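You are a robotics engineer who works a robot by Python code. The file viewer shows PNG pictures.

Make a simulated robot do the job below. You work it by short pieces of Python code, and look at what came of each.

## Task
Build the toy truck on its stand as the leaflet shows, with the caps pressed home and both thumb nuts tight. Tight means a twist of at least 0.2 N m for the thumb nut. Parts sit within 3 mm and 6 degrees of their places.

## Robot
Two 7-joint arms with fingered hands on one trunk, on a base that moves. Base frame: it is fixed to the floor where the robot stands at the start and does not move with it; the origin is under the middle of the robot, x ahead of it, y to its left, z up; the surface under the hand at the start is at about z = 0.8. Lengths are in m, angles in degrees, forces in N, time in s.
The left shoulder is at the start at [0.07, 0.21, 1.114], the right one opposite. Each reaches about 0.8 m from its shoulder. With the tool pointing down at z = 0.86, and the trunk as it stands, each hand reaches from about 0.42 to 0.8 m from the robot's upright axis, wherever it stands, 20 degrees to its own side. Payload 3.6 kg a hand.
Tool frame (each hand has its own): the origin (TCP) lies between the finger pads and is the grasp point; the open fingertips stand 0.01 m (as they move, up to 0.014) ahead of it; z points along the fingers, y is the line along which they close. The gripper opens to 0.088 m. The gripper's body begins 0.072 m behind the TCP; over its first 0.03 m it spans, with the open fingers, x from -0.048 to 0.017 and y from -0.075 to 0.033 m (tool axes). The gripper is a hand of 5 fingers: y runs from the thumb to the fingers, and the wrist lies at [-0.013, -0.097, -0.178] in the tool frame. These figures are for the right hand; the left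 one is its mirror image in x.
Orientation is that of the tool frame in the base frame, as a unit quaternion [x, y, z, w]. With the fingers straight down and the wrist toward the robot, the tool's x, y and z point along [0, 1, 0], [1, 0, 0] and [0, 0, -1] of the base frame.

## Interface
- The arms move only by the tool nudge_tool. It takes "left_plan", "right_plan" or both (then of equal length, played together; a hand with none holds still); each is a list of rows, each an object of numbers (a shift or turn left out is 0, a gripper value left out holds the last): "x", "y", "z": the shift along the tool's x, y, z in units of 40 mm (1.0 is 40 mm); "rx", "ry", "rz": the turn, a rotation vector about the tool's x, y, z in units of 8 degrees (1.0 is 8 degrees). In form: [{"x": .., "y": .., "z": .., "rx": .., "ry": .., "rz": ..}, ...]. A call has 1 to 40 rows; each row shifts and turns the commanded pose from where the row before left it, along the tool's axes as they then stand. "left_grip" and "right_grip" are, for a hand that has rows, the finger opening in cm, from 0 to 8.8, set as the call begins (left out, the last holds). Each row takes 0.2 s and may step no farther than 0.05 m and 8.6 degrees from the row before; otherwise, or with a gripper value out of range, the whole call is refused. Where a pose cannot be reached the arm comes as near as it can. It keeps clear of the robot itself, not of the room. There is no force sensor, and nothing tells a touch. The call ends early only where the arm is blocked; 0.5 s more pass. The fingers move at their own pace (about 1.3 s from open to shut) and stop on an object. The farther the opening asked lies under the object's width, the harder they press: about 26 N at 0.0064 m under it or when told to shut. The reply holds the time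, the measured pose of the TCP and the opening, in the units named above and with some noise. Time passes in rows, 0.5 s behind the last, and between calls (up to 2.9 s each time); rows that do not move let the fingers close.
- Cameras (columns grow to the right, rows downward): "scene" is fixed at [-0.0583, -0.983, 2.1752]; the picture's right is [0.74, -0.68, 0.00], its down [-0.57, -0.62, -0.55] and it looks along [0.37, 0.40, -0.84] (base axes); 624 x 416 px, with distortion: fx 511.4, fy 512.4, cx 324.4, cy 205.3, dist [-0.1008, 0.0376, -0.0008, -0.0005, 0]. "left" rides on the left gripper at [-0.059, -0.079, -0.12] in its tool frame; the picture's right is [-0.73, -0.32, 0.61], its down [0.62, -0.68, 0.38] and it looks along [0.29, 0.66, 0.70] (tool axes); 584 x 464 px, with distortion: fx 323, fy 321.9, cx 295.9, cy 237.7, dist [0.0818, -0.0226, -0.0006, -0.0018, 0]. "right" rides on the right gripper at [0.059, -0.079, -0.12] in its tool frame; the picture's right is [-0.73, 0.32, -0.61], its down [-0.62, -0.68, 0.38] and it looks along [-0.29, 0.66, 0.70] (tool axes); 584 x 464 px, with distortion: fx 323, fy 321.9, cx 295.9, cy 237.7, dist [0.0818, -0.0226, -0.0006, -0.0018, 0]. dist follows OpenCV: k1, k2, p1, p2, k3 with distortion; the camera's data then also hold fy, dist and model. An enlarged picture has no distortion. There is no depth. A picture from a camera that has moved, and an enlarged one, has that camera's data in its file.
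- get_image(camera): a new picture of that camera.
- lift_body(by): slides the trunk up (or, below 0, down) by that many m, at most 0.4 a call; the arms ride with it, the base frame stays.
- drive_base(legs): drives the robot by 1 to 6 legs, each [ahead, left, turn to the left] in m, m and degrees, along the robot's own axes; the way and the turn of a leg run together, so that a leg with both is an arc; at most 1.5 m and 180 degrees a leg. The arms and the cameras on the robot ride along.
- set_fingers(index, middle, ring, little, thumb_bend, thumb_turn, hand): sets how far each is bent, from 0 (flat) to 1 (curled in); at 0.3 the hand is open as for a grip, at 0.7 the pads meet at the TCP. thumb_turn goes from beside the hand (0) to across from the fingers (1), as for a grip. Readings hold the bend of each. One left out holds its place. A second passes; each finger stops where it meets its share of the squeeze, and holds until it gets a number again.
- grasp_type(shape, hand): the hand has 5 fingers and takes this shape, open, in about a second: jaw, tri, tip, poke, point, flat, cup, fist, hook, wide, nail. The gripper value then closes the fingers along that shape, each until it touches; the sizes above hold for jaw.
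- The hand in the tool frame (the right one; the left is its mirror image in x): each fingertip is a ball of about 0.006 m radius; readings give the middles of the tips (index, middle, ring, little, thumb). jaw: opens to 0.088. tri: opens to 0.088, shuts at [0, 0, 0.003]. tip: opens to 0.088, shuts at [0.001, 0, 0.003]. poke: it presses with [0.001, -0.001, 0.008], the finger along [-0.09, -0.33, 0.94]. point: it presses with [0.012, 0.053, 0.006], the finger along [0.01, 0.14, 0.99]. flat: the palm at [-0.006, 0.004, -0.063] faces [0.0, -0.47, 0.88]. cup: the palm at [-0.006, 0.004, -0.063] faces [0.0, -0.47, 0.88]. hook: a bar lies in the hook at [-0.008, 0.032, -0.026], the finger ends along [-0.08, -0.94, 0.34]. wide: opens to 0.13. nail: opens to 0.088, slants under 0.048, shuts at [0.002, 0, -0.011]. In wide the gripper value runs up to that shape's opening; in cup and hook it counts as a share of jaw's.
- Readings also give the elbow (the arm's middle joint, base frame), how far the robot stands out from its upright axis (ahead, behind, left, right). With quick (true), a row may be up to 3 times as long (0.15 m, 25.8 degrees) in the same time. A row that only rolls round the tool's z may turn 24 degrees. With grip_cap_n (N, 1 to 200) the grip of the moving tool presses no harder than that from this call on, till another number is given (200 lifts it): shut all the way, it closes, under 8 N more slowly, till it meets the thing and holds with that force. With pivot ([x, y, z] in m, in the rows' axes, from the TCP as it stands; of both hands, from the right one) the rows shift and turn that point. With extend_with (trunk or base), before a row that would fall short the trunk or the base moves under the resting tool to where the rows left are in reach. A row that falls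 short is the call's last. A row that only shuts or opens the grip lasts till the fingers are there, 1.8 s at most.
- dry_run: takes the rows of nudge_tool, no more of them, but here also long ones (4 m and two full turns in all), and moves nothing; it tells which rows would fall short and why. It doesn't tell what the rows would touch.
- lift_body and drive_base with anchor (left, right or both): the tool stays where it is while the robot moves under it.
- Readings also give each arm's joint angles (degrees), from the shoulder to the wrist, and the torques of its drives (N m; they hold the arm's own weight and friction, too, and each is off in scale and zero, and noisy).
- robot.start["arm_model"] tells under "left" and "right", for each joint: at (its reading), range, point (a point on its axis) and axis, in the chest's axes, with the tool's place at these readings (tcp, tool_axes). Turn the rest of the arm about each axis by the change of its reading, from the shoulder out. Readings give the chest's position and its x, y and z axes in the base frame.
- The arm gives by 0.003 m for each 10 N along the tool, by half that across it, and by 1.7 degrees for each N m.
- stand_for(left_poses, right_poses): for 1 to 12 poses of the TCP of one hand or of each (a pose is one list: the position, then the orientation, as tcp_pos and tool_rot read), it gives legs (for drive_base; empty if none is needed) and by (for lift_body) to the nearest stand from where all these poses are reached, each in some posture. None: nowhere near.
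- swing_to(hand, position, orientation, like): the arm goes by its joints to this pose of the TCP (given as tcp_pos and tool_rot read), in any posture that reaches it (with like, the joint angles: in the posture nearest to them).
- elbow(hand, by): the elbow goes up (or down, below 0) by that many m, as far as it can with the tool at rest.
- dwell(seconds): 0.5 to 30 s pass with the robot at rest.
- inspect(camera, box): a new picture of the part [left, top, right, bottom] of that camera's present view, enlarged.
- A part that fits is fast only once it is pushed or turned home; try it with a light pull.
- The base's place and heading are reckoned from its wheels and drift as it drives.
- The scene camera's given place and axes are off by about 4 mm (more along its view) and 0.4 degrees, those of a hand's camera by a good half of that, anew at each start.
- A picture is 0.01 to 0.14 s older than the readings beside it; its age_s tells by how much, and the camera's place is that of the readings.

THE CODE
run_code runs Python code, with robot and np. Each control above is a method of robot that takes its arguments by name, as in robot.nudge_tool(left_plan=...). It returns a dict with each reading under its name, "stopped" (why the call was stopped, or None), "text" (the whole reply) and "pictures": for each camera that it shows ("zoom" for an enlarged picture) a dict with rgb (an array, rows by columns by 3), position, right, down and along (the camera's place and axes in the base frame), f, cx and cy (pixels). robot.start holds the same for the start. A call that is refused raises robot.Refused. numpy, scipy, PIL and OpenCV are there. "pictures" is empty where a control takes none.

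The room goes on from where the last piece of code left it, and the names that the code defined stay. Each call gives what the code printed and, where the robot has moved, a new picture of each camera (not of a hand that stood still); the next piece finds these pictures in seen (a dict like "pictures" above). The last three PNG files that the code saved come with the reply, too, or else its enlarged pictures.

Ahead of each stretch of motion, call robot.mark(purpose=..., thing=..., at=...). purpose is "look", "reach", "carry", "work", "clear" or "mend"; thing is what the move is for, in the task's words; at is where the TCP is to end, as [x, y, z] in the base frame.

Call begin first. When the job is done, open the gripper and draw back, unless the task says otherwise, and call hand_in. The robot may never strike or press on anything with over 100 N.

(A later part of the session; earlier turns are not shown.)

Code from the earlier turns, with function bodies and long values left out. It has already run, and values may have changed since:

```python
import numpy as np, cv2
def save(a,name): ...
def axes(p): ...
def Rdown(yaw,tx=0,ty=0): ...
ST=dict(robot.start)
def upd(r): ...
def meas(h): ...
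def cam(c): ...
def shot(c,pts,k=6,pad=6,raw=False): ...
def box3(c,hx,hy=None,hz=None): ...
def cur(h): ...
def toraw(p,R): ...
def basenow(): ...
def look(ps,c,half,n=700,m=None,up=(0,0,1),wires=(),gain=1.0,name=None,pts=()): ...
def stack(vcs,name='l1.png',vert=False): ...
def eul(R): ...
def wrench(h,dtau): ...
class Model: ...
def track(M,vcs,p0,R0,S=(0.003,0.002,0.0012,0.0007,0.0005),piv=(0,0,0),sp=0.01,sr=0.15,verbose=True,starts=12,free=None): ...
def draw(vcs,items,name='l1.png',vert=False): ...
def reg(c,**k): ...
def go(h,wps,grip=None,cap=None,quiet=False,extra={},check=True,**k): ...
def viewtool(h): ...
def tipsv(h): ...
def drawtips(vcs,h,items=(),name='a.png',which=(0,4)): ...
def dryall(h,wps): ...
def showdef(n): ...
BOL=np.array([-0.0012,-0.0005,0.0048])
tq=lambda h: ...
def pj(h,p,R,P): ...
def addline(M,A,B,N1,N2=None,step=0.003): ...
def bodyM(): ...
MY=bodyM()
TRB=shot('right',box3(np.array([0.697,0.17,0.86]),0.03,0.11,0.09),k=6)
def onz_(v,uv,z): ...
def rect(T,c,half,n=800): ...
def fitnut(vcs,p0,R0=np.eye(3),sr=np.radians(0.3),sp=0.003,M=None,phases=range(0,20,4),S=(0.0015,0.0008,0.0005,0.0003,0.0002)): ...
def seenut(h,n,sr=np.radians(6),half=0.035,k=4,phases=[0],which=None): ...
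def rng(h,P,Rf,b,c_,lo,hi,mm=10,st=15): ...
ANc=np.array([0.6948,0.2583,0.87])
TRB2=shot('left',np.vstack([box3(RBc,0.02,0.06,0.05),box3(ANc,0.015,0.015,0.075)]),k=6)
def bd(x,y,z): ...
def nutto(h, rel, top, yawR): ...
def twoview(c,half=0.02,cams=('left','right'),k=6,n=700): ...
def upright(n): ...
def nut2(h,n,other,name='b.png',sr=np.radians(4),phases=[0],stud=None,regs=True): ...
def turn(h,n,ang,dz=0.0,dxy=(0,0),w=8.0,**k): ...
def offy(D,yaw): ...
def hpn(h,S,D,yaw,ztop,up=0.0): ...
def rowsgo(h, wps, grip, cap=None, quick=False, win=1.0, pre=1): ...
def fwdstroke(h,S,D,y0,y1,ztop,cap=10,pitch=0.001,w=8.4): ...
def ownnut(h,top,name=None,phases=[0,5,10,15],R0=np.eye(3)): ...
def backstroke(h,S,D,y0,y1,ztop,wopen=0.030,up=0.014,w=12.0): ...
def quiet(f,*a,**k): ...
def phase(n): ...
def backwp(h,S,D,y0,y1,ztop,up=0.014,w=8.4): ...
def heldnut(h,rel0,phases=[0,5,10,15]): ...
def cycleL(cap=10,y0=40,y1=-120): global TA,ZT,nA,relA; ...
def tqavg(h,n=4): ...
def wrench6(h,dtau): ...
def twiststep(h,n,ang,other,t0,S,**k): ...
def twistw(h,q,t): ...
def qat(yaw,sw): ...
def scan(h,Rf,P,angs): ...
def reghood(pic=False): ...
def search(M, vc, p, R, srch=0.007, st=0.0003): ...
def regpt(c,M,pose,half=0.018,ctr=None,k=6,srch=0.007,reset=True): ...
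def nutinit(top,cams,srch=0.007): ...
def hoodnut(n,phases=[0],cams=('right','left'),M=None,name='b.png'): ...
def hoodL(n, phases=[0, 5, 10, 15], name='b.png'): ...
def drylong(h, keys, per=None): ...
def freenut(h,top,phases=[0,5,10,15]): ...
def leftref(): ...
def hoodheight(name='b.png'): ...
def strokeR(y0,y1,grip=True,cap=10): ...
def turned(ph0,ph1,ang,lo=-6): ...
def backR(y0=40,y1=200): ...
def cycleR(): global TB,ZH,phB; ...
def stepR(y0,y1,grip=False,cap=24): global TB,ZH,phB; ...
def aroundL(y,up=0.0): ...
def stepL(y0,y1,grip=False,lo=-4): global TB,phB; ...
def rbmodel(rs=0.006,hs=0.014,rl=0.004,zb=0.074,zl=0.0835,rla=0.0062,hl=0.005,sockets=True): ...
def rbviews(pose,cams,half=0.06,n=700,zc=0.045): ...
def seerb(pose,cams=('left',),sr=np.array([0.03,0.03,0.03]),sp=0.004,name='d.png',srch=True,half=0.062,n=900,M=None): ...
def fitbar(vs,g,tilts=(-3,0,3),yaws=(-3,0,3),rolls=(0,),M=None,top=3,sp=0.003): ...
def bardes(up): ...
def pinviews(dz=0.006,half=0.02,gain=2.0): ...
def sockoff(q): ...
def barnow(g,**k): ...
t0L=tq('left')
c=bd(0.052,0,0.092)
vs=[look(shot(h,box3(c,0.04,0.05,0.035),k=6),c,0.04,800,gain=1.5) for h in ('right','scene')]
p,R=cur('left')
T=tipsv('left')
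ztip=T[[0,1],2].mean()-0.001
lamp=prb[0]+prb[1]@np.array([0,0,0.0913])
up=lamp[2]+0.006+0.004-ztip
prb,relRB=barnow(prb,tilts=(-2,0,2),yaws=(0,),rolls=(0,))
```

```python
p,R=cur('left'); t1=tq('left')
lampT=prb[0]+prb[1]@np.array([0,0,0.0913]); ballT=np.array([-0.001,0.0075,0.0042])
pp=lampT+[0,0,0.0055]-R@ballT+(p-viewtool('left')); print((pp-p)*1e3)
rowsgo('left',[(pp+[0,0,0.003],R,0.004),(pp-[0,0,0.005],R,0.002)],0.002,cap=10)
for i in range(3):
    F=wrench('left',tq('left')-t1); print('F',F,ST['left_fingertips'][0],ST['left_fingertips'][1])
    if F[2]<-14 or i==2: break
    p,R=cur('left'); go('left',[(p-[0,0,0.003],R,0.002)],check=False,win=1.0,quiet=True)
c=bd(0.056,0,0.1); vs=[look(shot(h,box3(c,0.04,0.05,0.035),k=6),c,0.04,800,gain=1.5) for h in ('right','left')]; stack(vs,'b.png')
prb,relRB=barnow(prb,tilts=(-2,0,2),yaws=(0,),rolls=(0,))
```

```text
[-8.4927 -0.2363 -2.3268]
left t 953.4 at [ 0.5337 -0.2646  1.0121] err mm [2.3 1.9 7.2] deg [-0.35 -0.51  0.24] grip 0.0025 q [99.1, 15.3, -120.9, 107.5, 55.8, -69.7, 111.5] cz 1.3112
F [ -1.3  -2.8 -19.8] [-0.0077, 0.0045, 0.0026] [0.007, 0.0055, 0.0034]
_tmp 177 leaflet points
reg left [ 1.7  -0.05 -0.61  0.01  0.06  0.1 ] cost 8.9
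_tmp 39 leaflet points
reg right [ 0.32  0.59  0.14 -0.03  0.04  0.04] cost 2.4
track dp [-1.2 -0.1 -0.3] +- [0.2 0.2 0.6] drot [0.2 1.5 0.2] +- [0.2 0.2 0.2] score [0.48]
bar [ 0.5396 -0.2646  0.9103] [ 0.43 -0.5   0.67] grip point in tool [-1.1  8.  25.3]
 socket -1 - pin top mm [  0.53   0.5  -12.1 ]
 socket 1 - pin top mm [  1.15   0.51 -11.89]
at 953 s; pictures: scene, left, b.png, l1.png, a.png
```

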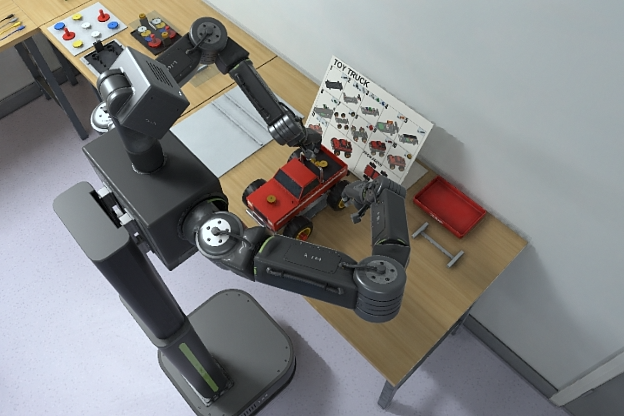

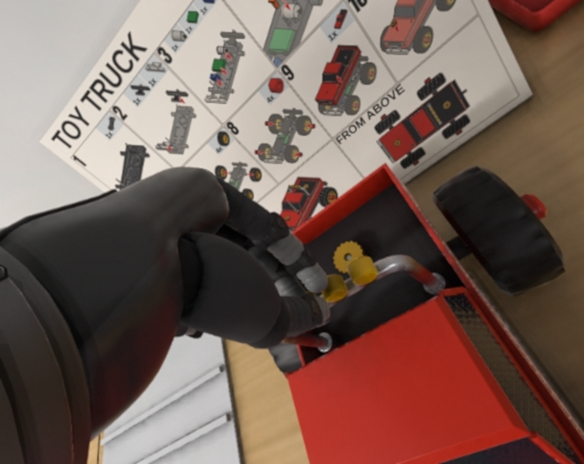

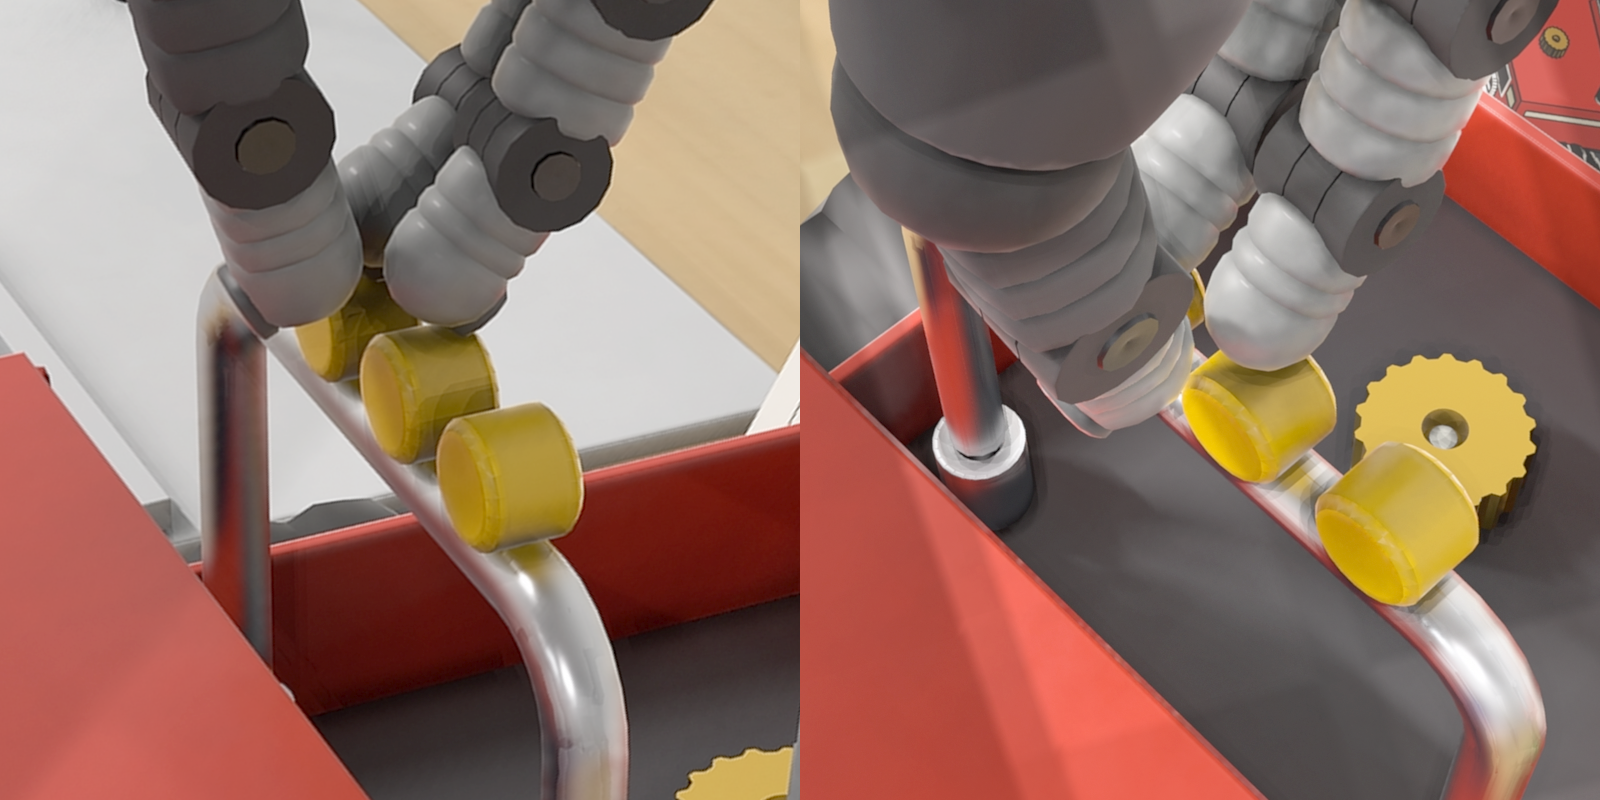

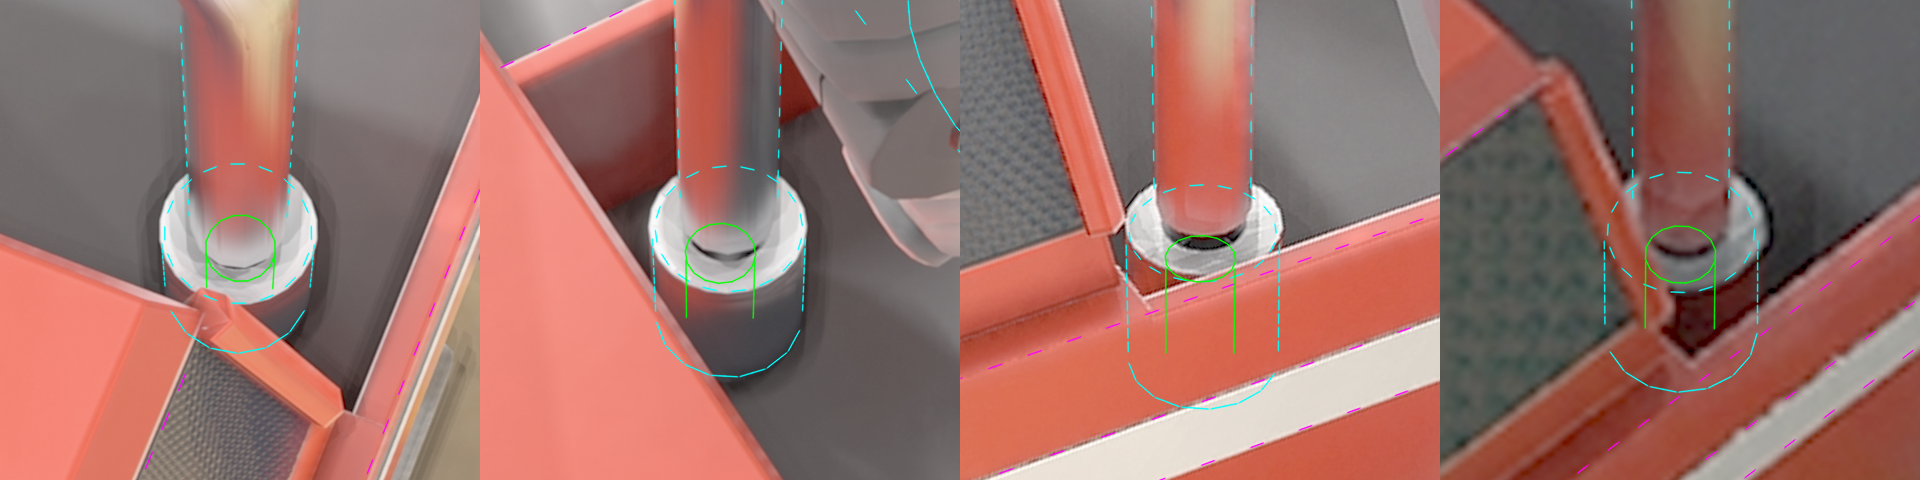

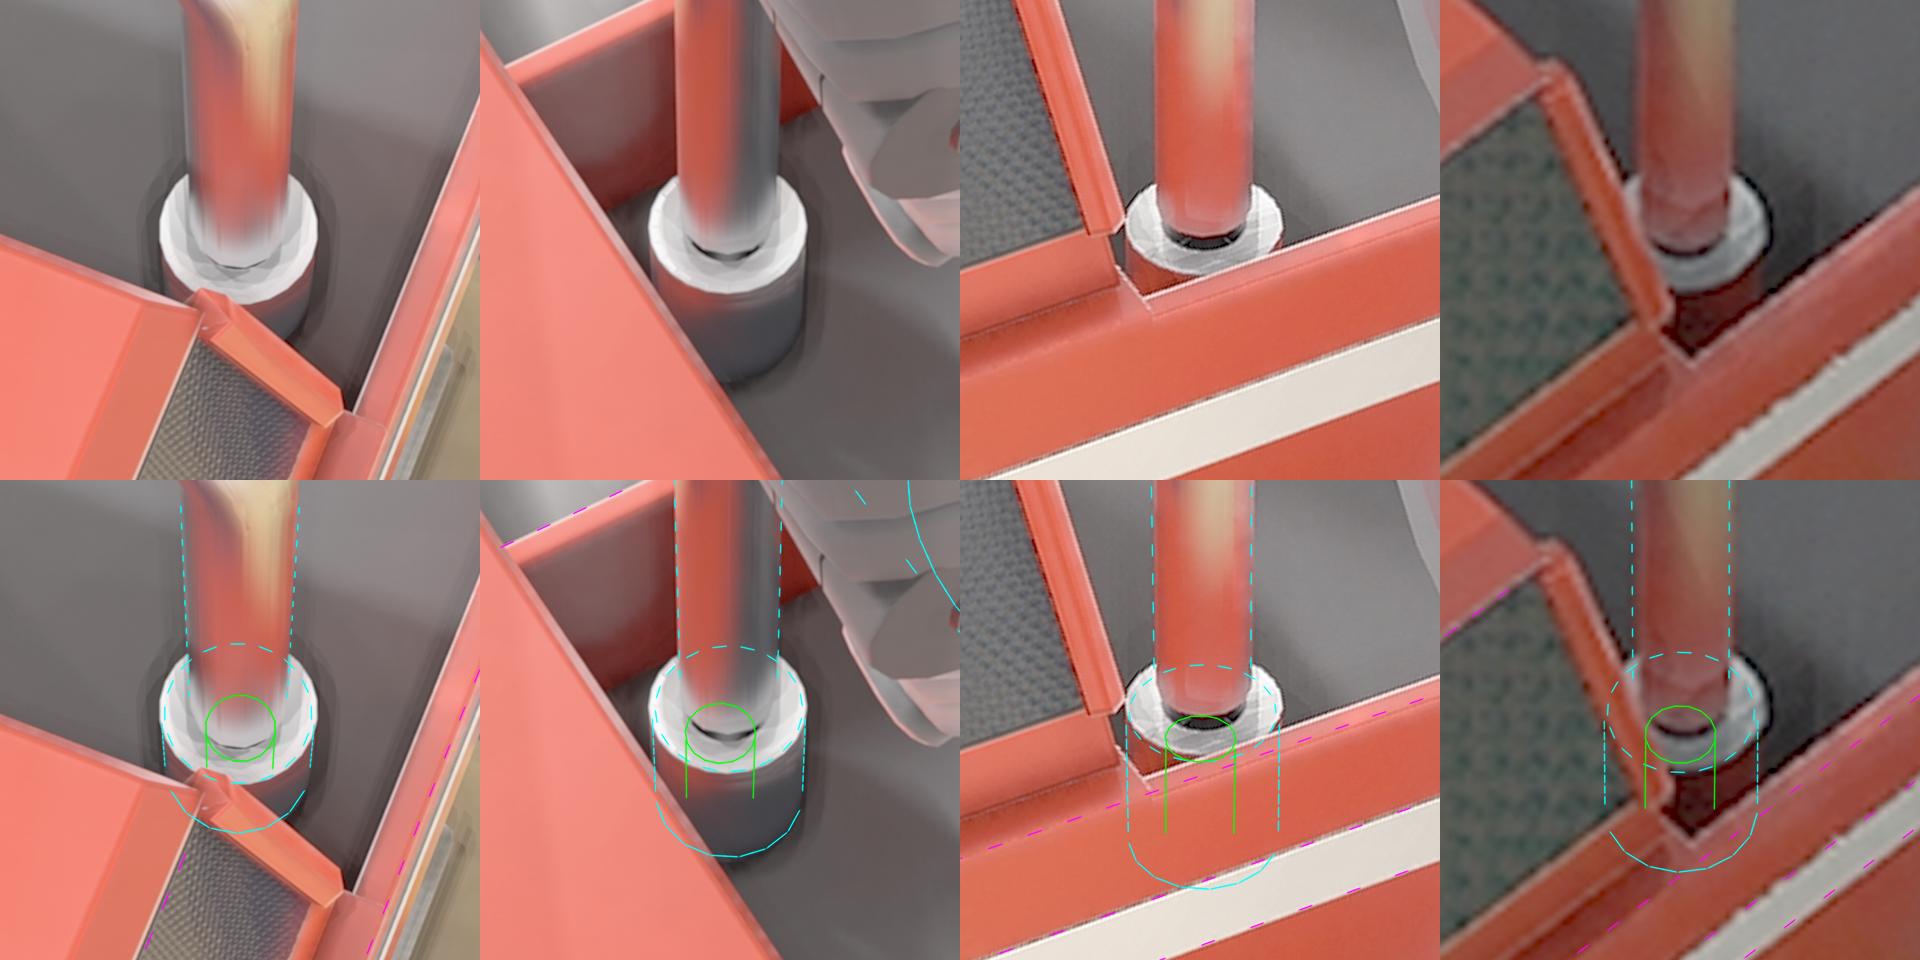

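```python
robot.mark(purpose='clear',thing='roll bar',at=[float(v) for v in toraw(cur('left')[0]+[0,0.02,0.04],cur('left')[1])[0]])
p,R=cur('left'); go('left',[(p+[0,0,0.015],R,0.008),(p+[0.005,0.03,0.045],R,0.02)],check=False)
def ringed(M,z,r,top=True,n=16):
    for k in range(n):
        a=2*np.pi*k/n; b=2*np.pi*(k+1)/n; o=(np.cos((a+b)/2),np.sin((a+b)/2),0)
        addline(M,(r*np.cos(a),r*np.sin(a),z),(r*np.cos(b),r*np.sin(b),z),(0,0,1) if top else o,o)
def antmodel(rb=0.0055,hb=0.019,rr=0.0018,z0=0.127,z1=0.137,rt=0.0035,rod=(0.026,0.124)):
    M=Model(); M.tube((0,0,0.001),(0,0,hb-0.001),rb,14); ringed(M,0.0003,rb-0.0002,False)
    M.tube((0,0,rod[0]),(0,0,rod[1]),rr,24)
    M.tube((0,0,z0+0.001),(0,0,z1-0.002),rt,6); ringed(M,z0+0.0005,rt-0.0002,False)
    return M
MA=antmodel(); PAN=(np.array([0.6948,0.2583,0.8043]),np.eye(3))
reg('right')
Ts=[TRB,TRB2,shot('right',box3(ANc,0.015,0.015,0.075),k=6),shot('scene',box3(ANc,0.015,0.015,0.075),k=6)]
vs=[]
for T in Ts:
    v=look(T,ANc+[0,0,0.003],0.025,320,1000,gain=1.3); X,s=search(MA,v,PAN[0],PAN[1],0.006,0.0003); print((X-PAN[0]).round(4),s); draw([v],[(MA,X,np.eye(3))]); vs.append(v)
stack(vs,'a.png')
```

```text
left t 955.0 at [ 0.5393 -0.2338  1.0524] err mm [2.9 2.6 2.5] deg [-0.31  0.06  0.16] grip 0.0012 q [103.8, 21.9, -119.9, 112.0, 59.1, -69.7, 106.8] cz 1.3155
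_tmp 39 leaflet points
reg right [ 0.28  0.57  0.15 -0.03  0.04  0.05] cost 2.3
[-0.0012  0.0001 -0.0005] 0.6512595854410144
[-0.0002  0.0033  0.0018] 0.6002503205502973
[-0.0004 -0.0002 -0.0008] 0.4897266601710118
[ 0.0033 -0.0056 -0.0033] 0.07131601264752357
at 955 s; pictures: scene, left, l1.png, a.png
```

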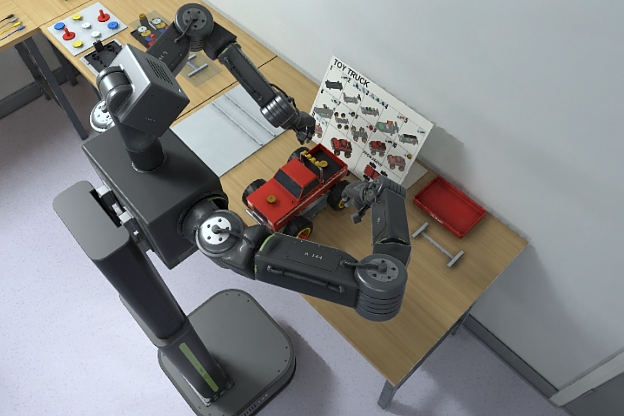

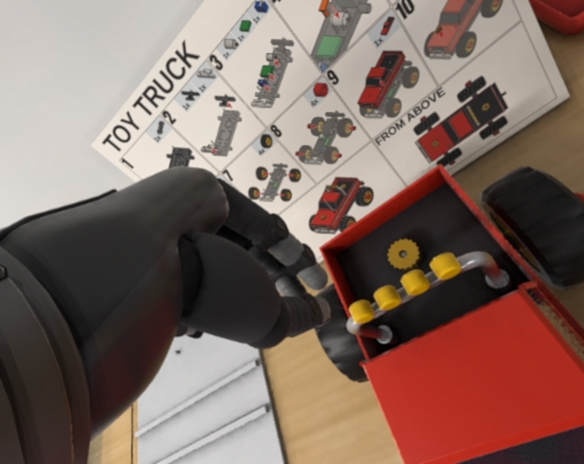

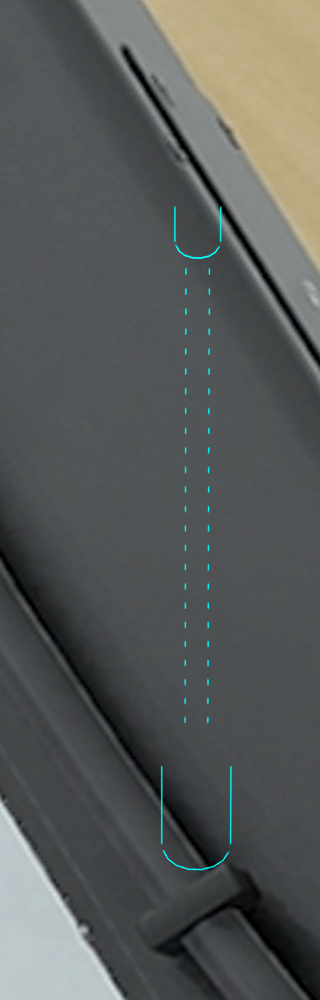

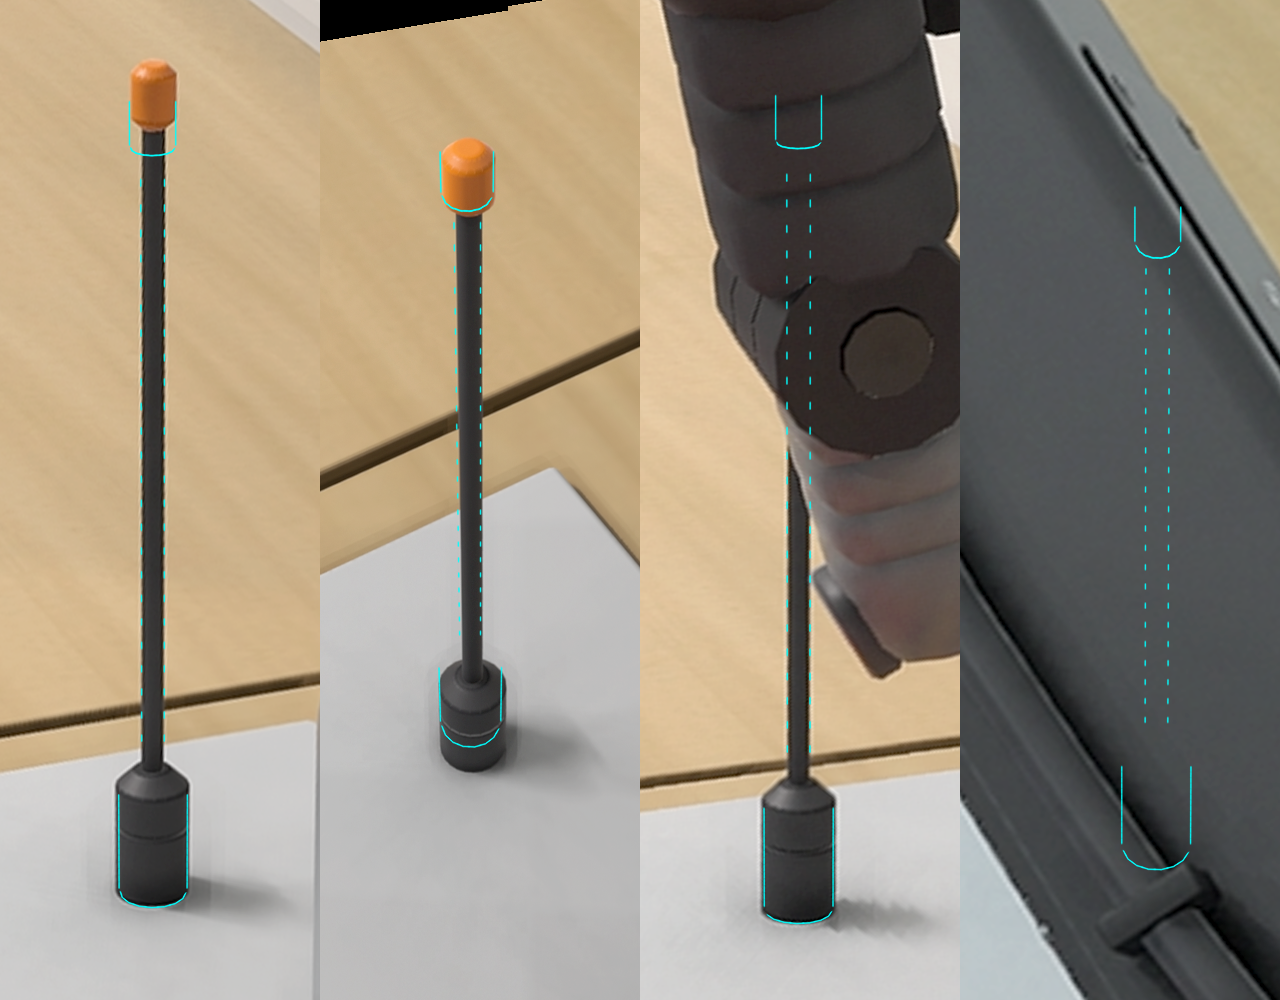

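```python
MA=antmodel(rb=0.0058,rr=0.0016,z0=0.1315,z1=0.1422,rt=0.0034,rod=(0.026,0.129))
for v in vs[:2]:
    X,s=search(MA,v,PAN[0],PAN[1],0.006,0.0003); q=track(MA,[v],X,np.eye(3),piv=(0,0,0.07),sp=0.002,sr=0.005,starts=2,S=(0.001,0.0006,0.0004)); print(q[0].round(4)); draw([v],[(MA,*q)])
stack(vs[:2],'a.png')
ZTIP=0.1365; RN=Rdown(-20,-3); GA=np.array([0.6942,0.2585,0.8043+ZTIP+0.0045])
AP=bd(-0.0639,-0.0479,0.0557); print(AP)
wl=[(np.array([0.60,0.0,1.05]),Rdown(-5,-1),0.04),(GA+[-0.01,-0.02,0.06],RN,0.035),(GA+[0,0,0.025],RN,0.015)]
for yw in (-60,-80):
    RP=Rdown(yw,-3); top=AP+[0,0,ZTIP+0.0045]
    print(drylong('left',[w[:2] for w in wl]+[(GA,RN),(GA+[0,0,0.05],RN),(np.array([0.52,0.0,1.12]),Rdown((yw-20)/2)),(top+[0,0.03,0.04],RP),(top+[0,0,0.012],RP),(top-[0,0,0.015],RP)]),pj('left',top+[0,0,0.012],RP,[AP,AP+[0,0,0.012],AP+[0,0,0.08],[0.69,-0.3,0.85]]))
```

```text
track dp [0.1 0.2 0. ] +- [0.9 2.3 1.1] drot [ 0.1  0.1 -0. ] +- [0.4 0.2 0.6] score [0.89]
[0.6935 0.2588 0.8038]
track dp [ 0.2 -0.3  0.5] +- [0.9 1.5 2. ] drot [-0. -0.  0.] +- [0.4 0.2 0.6] score [0.86]
[0.693  0.258  0.8041]
[ 0.4199 -0.3154  0.9454]
left hand would fall short: row 2, 3, 4, 5 (row 2: the arm is stretched; short by 0.009 m and 1.0 degrees; another posture of the arm reaches the last pose; with extend_with the robot looks for a place from which the rows are in r [[422, 355], [416, 353], [376, 333], [260, 376]]
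left hand would fall short: row 2, 3, 4, 5 (row 2: the arm is stretched; short by 0.009 m and 1.0 degrees; another posture of the arm reaches the last pose; with extend_with the robot looks for a place from which the rows are in r [[422, 355], [416, 353], [376, 333], [260, 453]]
at 955 s; pictures: scene, l1.png, a.png
```

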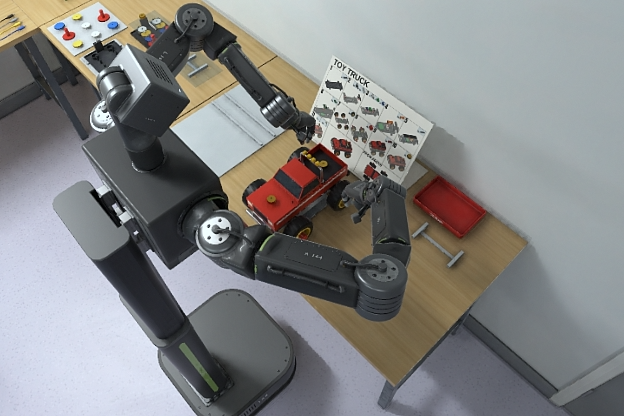

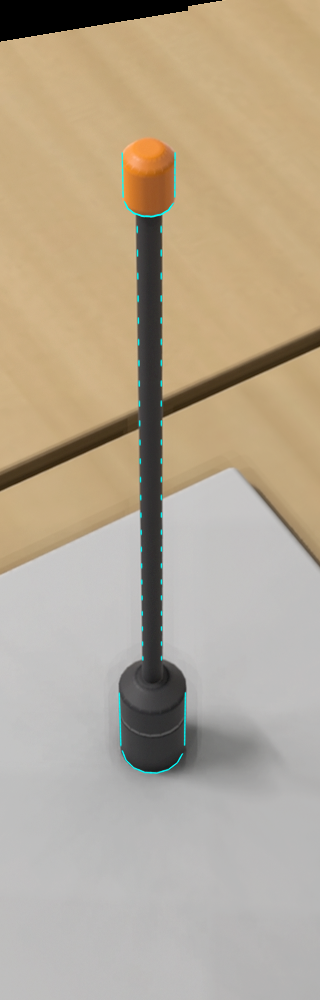

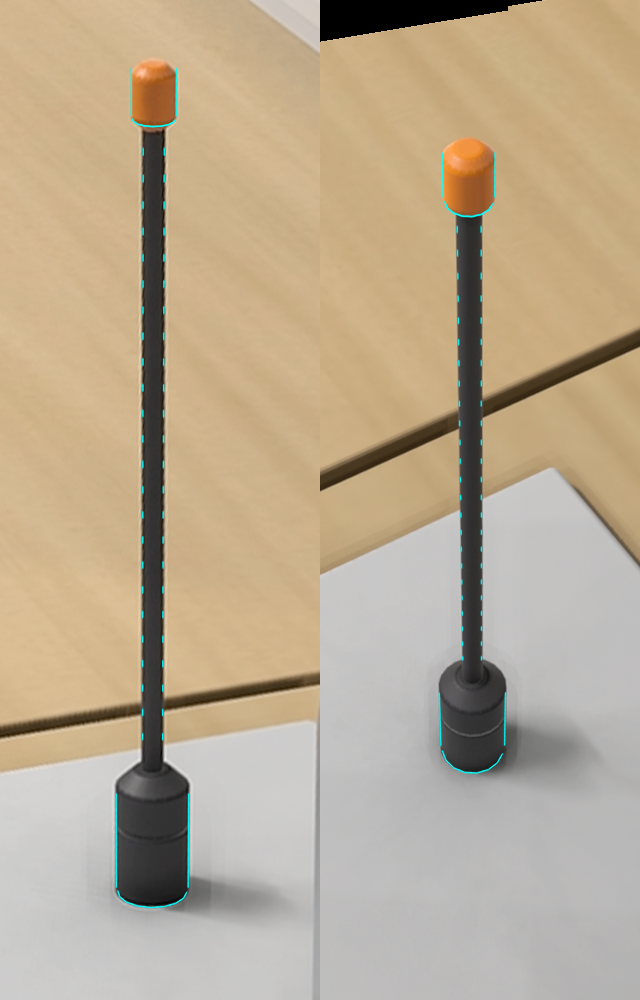

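```python
import time
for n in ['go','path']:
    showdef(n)
print(cur('left')[0], eul(cur('left')[1]))
print(ST['left_joints'] if 'left_joints' in ST else [k for k in ST])
print(PAN,AP,GA,BOL,ZTIP)
print(basenow())
```

```text
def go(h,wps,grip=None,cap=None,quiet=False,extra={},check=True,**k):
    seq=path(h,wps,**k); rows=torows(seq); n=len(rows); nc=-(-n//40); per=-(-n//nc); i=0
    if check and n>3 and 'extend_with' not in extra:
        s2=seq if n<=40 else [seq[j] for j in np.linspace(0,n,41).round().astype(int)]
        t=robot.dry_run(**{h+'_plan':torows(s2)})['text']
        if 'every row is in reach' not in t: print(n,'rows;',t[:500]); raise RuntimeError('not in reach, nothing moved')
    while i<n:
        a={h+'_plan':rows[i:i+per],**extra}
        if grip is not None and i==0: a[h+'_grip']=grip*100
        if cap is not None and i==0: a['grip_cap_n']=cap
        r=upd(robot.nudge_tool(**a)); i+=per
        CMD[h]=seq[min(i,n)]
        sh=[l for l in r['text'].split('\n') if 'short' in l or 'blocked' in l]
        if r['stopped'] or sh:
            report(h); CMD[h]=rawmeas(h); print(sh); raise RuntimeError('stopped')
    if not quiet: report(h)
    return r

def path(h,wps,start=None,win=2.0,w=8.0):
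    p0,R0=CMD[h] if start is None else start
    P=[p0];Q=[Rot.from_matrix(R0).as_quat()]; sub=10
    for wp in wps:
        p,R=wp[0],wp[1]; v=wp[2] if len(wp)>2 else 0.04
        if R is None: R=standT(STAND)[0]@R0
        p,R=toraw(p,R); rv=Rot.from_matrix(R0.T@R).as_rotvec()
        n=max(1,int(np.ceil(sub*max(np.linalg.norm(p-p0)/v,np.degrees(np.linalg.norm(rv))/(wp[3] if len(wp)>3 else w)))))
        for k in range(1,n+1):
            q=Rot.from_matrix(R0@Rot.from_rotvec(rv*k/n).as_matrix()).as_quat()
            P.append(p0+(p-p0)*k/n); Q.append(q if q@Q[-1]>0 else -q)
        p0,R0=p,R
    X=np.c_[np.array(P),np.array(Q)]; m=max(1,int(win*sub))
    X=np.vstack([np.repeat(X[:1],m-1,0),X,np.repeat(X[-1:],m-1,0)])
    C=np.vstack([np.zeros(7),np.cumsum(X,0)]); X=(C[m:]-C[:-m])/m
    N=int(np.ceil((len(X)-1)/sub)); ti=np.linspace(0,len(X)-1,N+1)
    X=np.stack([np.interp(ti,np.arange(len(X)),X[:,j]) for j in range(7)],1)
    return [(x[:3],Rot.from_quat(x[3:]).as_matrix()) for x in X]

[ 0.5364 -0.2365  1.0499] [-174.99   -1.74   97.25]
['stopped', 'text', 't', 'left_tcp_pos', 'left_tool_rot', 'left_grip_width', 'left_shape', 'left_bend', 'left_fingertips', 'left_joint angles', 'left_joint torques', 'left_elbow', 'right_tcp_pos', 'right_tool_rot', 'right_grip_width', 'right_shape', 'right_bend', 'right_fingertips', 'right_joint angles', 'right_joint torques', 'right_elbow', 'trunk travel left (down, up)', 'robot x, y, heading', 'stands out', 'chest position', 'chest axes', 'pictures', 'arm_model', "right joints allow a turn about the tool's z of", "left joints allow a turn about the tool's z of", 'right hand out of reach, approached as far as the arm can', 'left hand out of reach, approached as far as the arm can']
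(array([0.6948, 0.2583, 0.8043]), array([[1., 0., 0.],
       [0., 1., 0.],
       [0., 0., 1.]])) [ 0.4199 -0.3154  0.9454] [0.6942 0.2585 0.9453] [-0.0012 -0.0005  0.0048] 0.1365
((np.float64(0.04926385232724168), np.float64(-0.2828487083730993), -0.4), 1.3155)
at 955 s; pictures: none, as the robot has not moved
```

```python
print(ST['left_joint angles'], ST['left_elbow'], ST['chest position'], ST['trunk travel left (down, up)'])
p0,R0=cur('left')
for yaw in (-10,0,10,20,30,45):
    R=Rdown(yaw,-3)
    wps=[(p0+[0,0.03,0.04],R0,0.03),(np.array([0.66,0.17,1.06]),R,0.045),(GA+[0,0,0.05],R,0.03),(GA,R,0.02)]
    print(yaw,end=' '); dryall('left',wps)
```

```text
[103.8, 21.9, -119.9, 112.0, 59.1, -69.7, 106.8] [0.4138, 0.0204, 1.3702] [0.0548, -0.2795, 1.3155] [-0.849, 0.091]
-10 19 rows: left hand would fall short: row 15, 16, 17, 18 (row 15: the arm is stretched; short by 0.004 m and 0.0 degrees; the last pose is in reach with the trunk moved by -0.15 m; with extend_with the robot looks for a place from which the rows are in reach) | left fingertips at the last pose, as now bent (base frame): [[0.71, 0.249, 0.942], [0.713, 0.263, 0.942], [0.7, 0.28, 0.992], [0.7, 0.289, 0.997], [0.
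0 19 rows: left hand would fall short: row 16, 17, 18 (row 16: the arm is stretched; short by 0.003 m and 0.0 degrees; the last pose is in reach with the trunk moved by -0.05 m; with extend_with the robot looks for a place from which the rows are in reach) | left fingertips at the last pose, as now bent (base frame): [[0.712, 0.251, 0.941], [0.712, 0.265, 0.941], [0.696, 0.279, 0.992], [0.695, 0.288, 0.997], [
10 19 rows: left hand would fall short: row 19 (row 19: the arm is stretched; short by 0.006 m and 0.0 degrees; the last pose is in reach with the trunk moved by -0.05 m; with extend_with the robot looks for a place from which the rows are in reach) | left fingertips at the last pose, as now bent (base frame): [[0.713, 0.252, 0.941], [0.71, 0.266, 0.941], [0.692, 0.277, 0.992], [0.69, 0.286, 0.996], [0.697, 0.2
20 19 rows: every row is in reach | left fingertips at the last pose, as now bent (base frame): [[0.713, 0.253, 0.941], [0.709, 0.266, 0.941], [0.689, 0.275, 0.992], [0.685, 0.283, 0.996], [0.697, 0.255, 0.942]]
30 19 rows: every row is in reach | left fingertips at the last pose, as now bent (base frame): [[0.714, 0.255, 0.941], [0.707, 0.267, 0.941], [0.687, 0.272, 0.991], [0.681, 0.279, 0.996], [0.698, 0.254, 0.942]]
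45 19 rows: every row is in reach | left fingertips at the last pose, as now bent (base frame): [[0.714, 0.258, 0.941], [0.704, 0.268, 0.941], [0.683, 0.267, 0.992], [0.676, 0.273, 0.997], [0.699, 0.252, 0.942]]
at 955 s; pictures: scene
```

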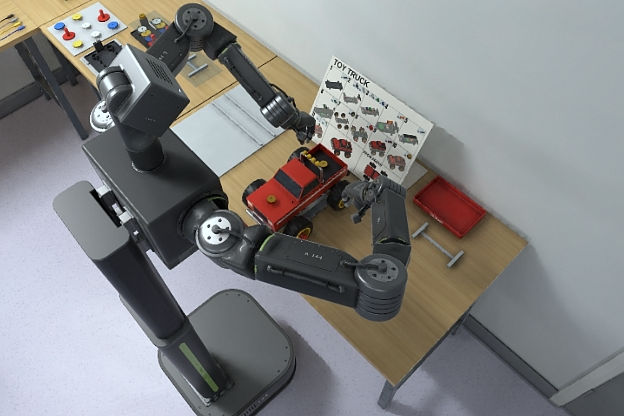

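```python
r=robot.get_image(camera='scene'); im=r['pictures']['scene']['rgb']
save(cv2.resize(im,None,fx=2,fy=2,interpolation=cv2.INTER_CUBIC),'scene.png')
r=robot.get_image(camera='left'); save(r['pictures']['left']['rgb'],'l.png')
r=robot.get_image(camera='right'); save(r['pictures']['right']['rgb'],'r.png')
```

```text
at 955 s; pictures: scene.png, l.png, r.png
```

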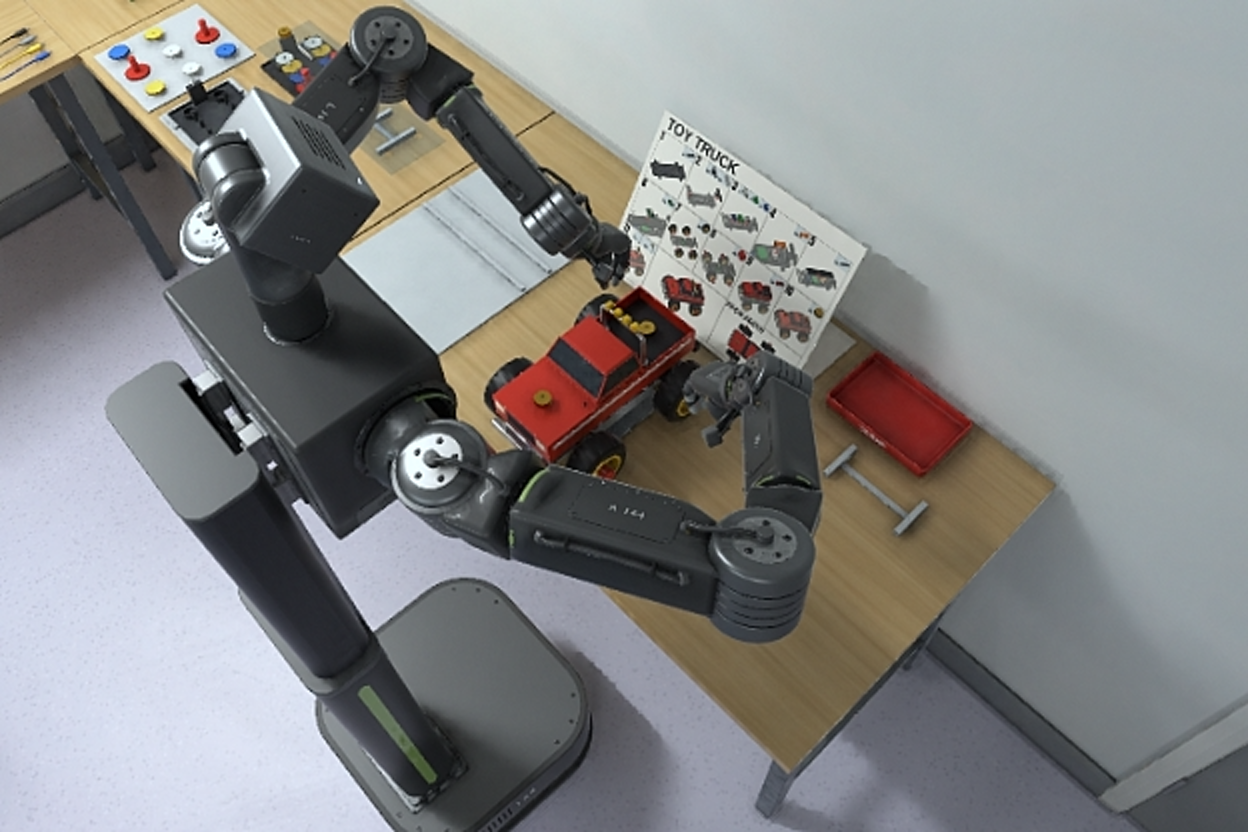

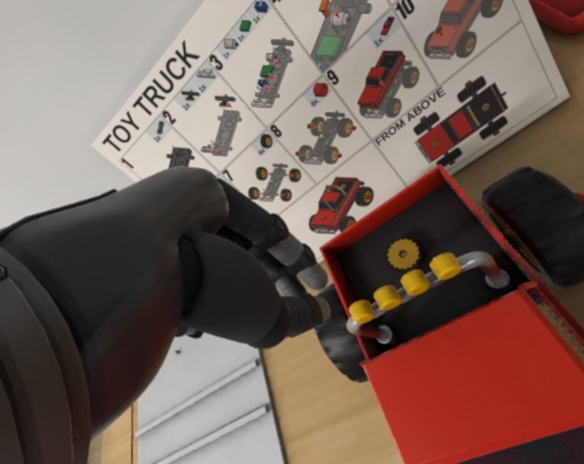

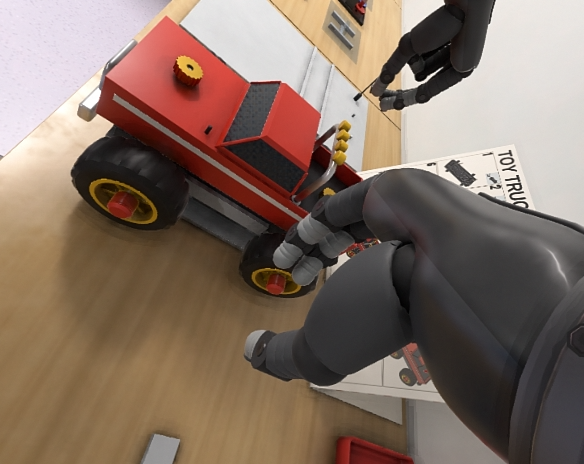

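```python
RA=Rdown(25,-3)
GA=PAN[0]+[0,0,ZTIP]-RA@BOL
print(GA)
robot.mark(purpose='reach',thing='antenna',at=[float(v) for v in toraw(GA,RA)[0]])
upd(robot.grasp_type(shape='tip',hand='left'))
p0,R0=cur('left')
go('left',[(np.array([0.66,0.16,1.03]),RA,0.045),(GA+[0,0,0.035],RA,0.035)],grip=0.028,cap=5)
print(ST['left_joint angles'],ST['left_fingertips'],ST['chest position'])
```

```text
[0.6945 0.2595 0.9456]
left t 959.7 at [0.6945 0.2636 0.9797] err mm [ 0.   4.1 -0.9] deg [-0.62 -0.12  0.05] grip 0.0279 q [76.0, 47.1, -108.2, 34.9, 95.3, -27.3, 20.0] cz 1.3272
[76.0, 47.1, -108.2, 34.9, 95.3, -27.3, 20.0] [[0.0002, 0.0196, 0.0031], [0.0073, -0.0038, -0.0398], [0.0208, -0.0058, -0.0452], [0.031, -0.0079, -0.0516], [-0.0005, -0.0212, 0.0027]] [0.0561, -0.2777, 1.3272]
at 960 s; pictures: scene, left
```

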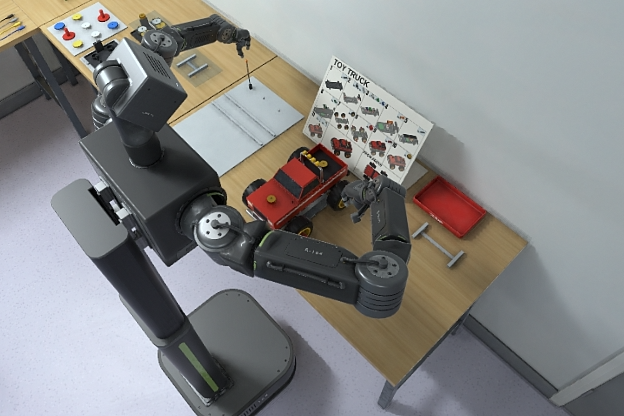

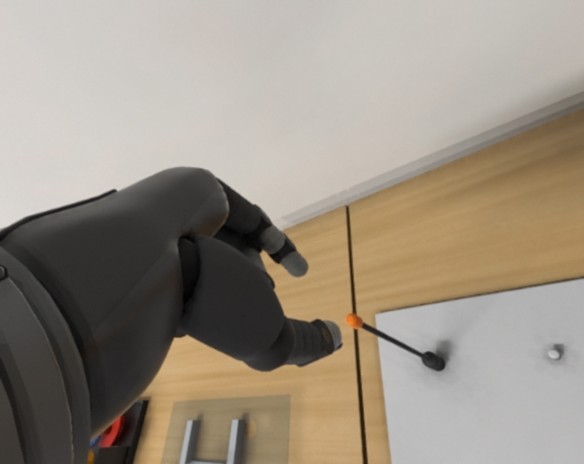

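```python
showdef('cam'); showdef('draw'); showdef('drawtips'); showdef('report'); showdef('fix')
p=cam('left'); print(p['position'], axes(p))
print('cur',cur('left')[0],'meas',meas('left')[0],'view',viewtool('left'))
c=PAN[0]+[0,0,0.075]
T=shot('left',box3(c,0.085),k=5); vc=look(T,c,0.085,900,gain=1.2)
pa,s=search(MA,vc,PAN[0],PAN[1],0.008); print(pa-PAN[0],s)
pa,Ra=track(MA,[vc],pa,PAN[1],sp=(0.003,0.003,0.0003),sr=np.radians(0.1),starts=1,S=(0.001,0.0007,0.0005))
print(pa)
```

```text
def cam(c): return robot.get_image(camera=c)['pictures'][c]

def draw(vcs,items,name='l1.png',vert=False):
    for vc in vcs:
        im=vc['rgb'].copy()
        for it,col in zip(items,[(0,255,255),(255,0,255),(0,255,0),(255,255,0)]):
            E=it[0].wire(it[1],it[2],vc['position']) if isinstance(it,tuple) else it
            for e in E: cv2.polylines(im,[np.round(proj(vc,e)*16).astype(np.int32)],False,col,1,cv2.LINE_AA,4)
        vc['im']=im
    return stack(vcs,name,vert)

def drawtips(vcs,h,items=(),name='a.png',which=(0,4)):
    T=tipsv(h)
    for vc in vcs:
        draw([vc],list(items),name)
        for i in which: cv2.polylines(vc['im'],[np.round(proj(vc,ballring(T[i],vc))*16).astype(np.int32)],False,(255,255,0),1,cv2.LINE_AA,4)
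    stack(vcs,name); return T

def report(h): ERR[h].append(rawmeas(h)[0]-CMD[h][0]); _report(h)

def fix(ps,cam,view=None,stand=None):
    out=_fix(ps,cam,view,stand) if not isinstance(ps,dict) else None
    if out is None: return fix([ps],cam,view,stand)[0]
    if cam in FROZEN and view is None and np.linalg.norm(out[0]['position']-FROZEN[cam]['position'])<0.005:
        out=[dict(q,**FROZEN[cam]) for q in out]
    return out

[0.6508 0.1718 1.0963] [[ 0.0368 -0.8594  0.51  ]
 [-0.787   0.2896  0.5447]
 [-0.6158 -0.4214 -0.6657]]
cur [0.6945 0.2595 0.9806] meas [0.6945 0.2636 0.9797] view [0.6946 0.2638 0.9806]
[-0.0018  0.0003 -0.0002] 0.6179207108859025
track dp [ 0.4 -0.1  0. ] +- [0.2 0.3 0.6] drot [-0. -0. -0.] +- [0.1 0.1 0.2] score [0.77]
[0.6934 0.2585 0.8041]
at 960 s; pictures: 8732_zoom.png, 8733_zoom.png, 8734_zoom.png
```

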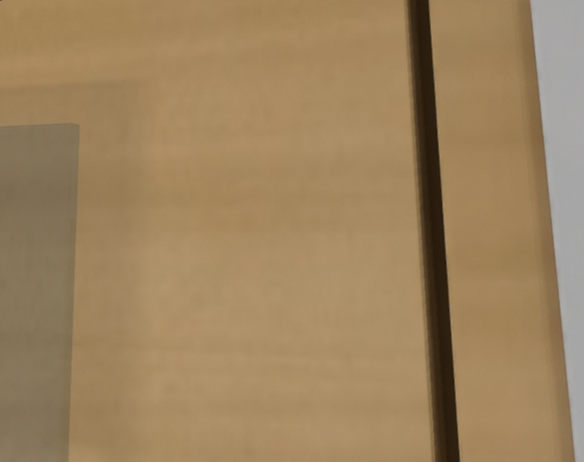

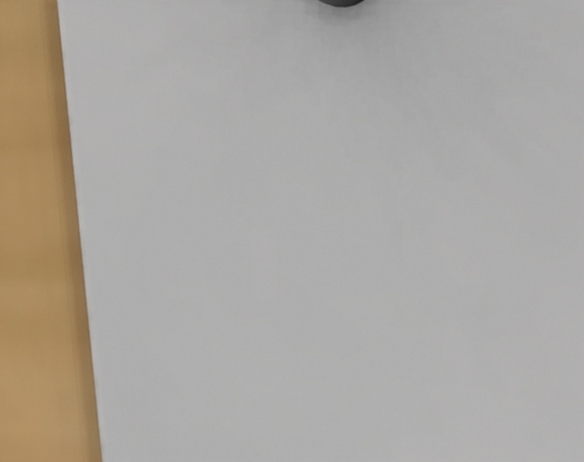

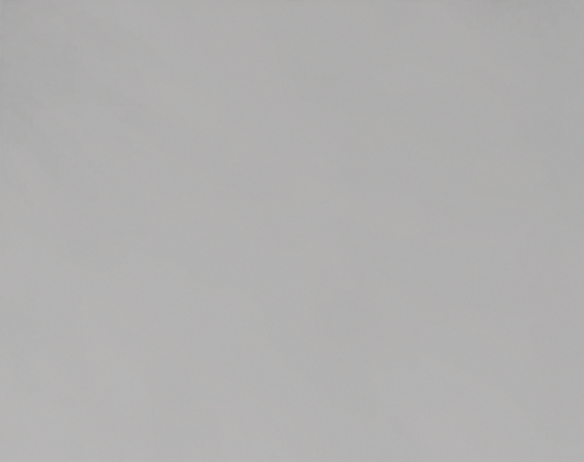

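```python
PAN=(np.array([pa[0],pa[1],0.8043]),np.eye(3))
GA=PAN[0]+[0,0,ZTIP]-RA@BOL
print(GA)
go('left',[(GA,RA,0.012)])
print('cur',cur('left')[0],'meas',meas('left')[0],'view',viewtool('left'))
c=PAN[0]+[0,0,0.075]
T=shot('left',box3(c,0.085),k=5); vc=look(T,c,0.1,900,gain=1.2)
pa,Ra=track(MA,[vc],PAN[0],PAN[1],sp=(0.003,0.003,0.0003),sr=np.radians(0.1),starts=1,S=(0.002,0.001,0.0007,0.0005))
print(pa)
vt=look(T,PAN[0]+[0,0,ZTIP],0.028,900,gain=1.2)
Tt=drawtips([vc,vt],'left',[(MA,pa,Ra)]); print(Tt[[0,4]], Tt[[0,4]].mean(0))
```

```text
[0.6931 0.2597 0.9456]
left t 961.4 at [0.6924 0.2645 0.9444] err mm [-0.6  4.8 -1.2] deg [-0.4   0.01 -0.1 ] grip 0.0279 q [68.4, 40.6, -100.3, 21.6, 102.9, -26.1, 6.9] cz 1.3272
cur [0.6931 0.2597 0.9456] meas [0.6924 0.2645 0.9444] view [0.6924 0.2634 0.9455]
track dp [-0.5 -0.1  0. ] +- [0.2 0.3 0.5] drot [-0. -0.  0.] +- [0.1 0.1 0.2] score [0.74]
[0.6928 0.2584 0.8043]
[[0.7102 0.2719 0.9434]
 [0.6735 0.254  0.9417]] [0.6918 0.263  0.9426]
at 961 s; pictures: scene, left, a.png
```

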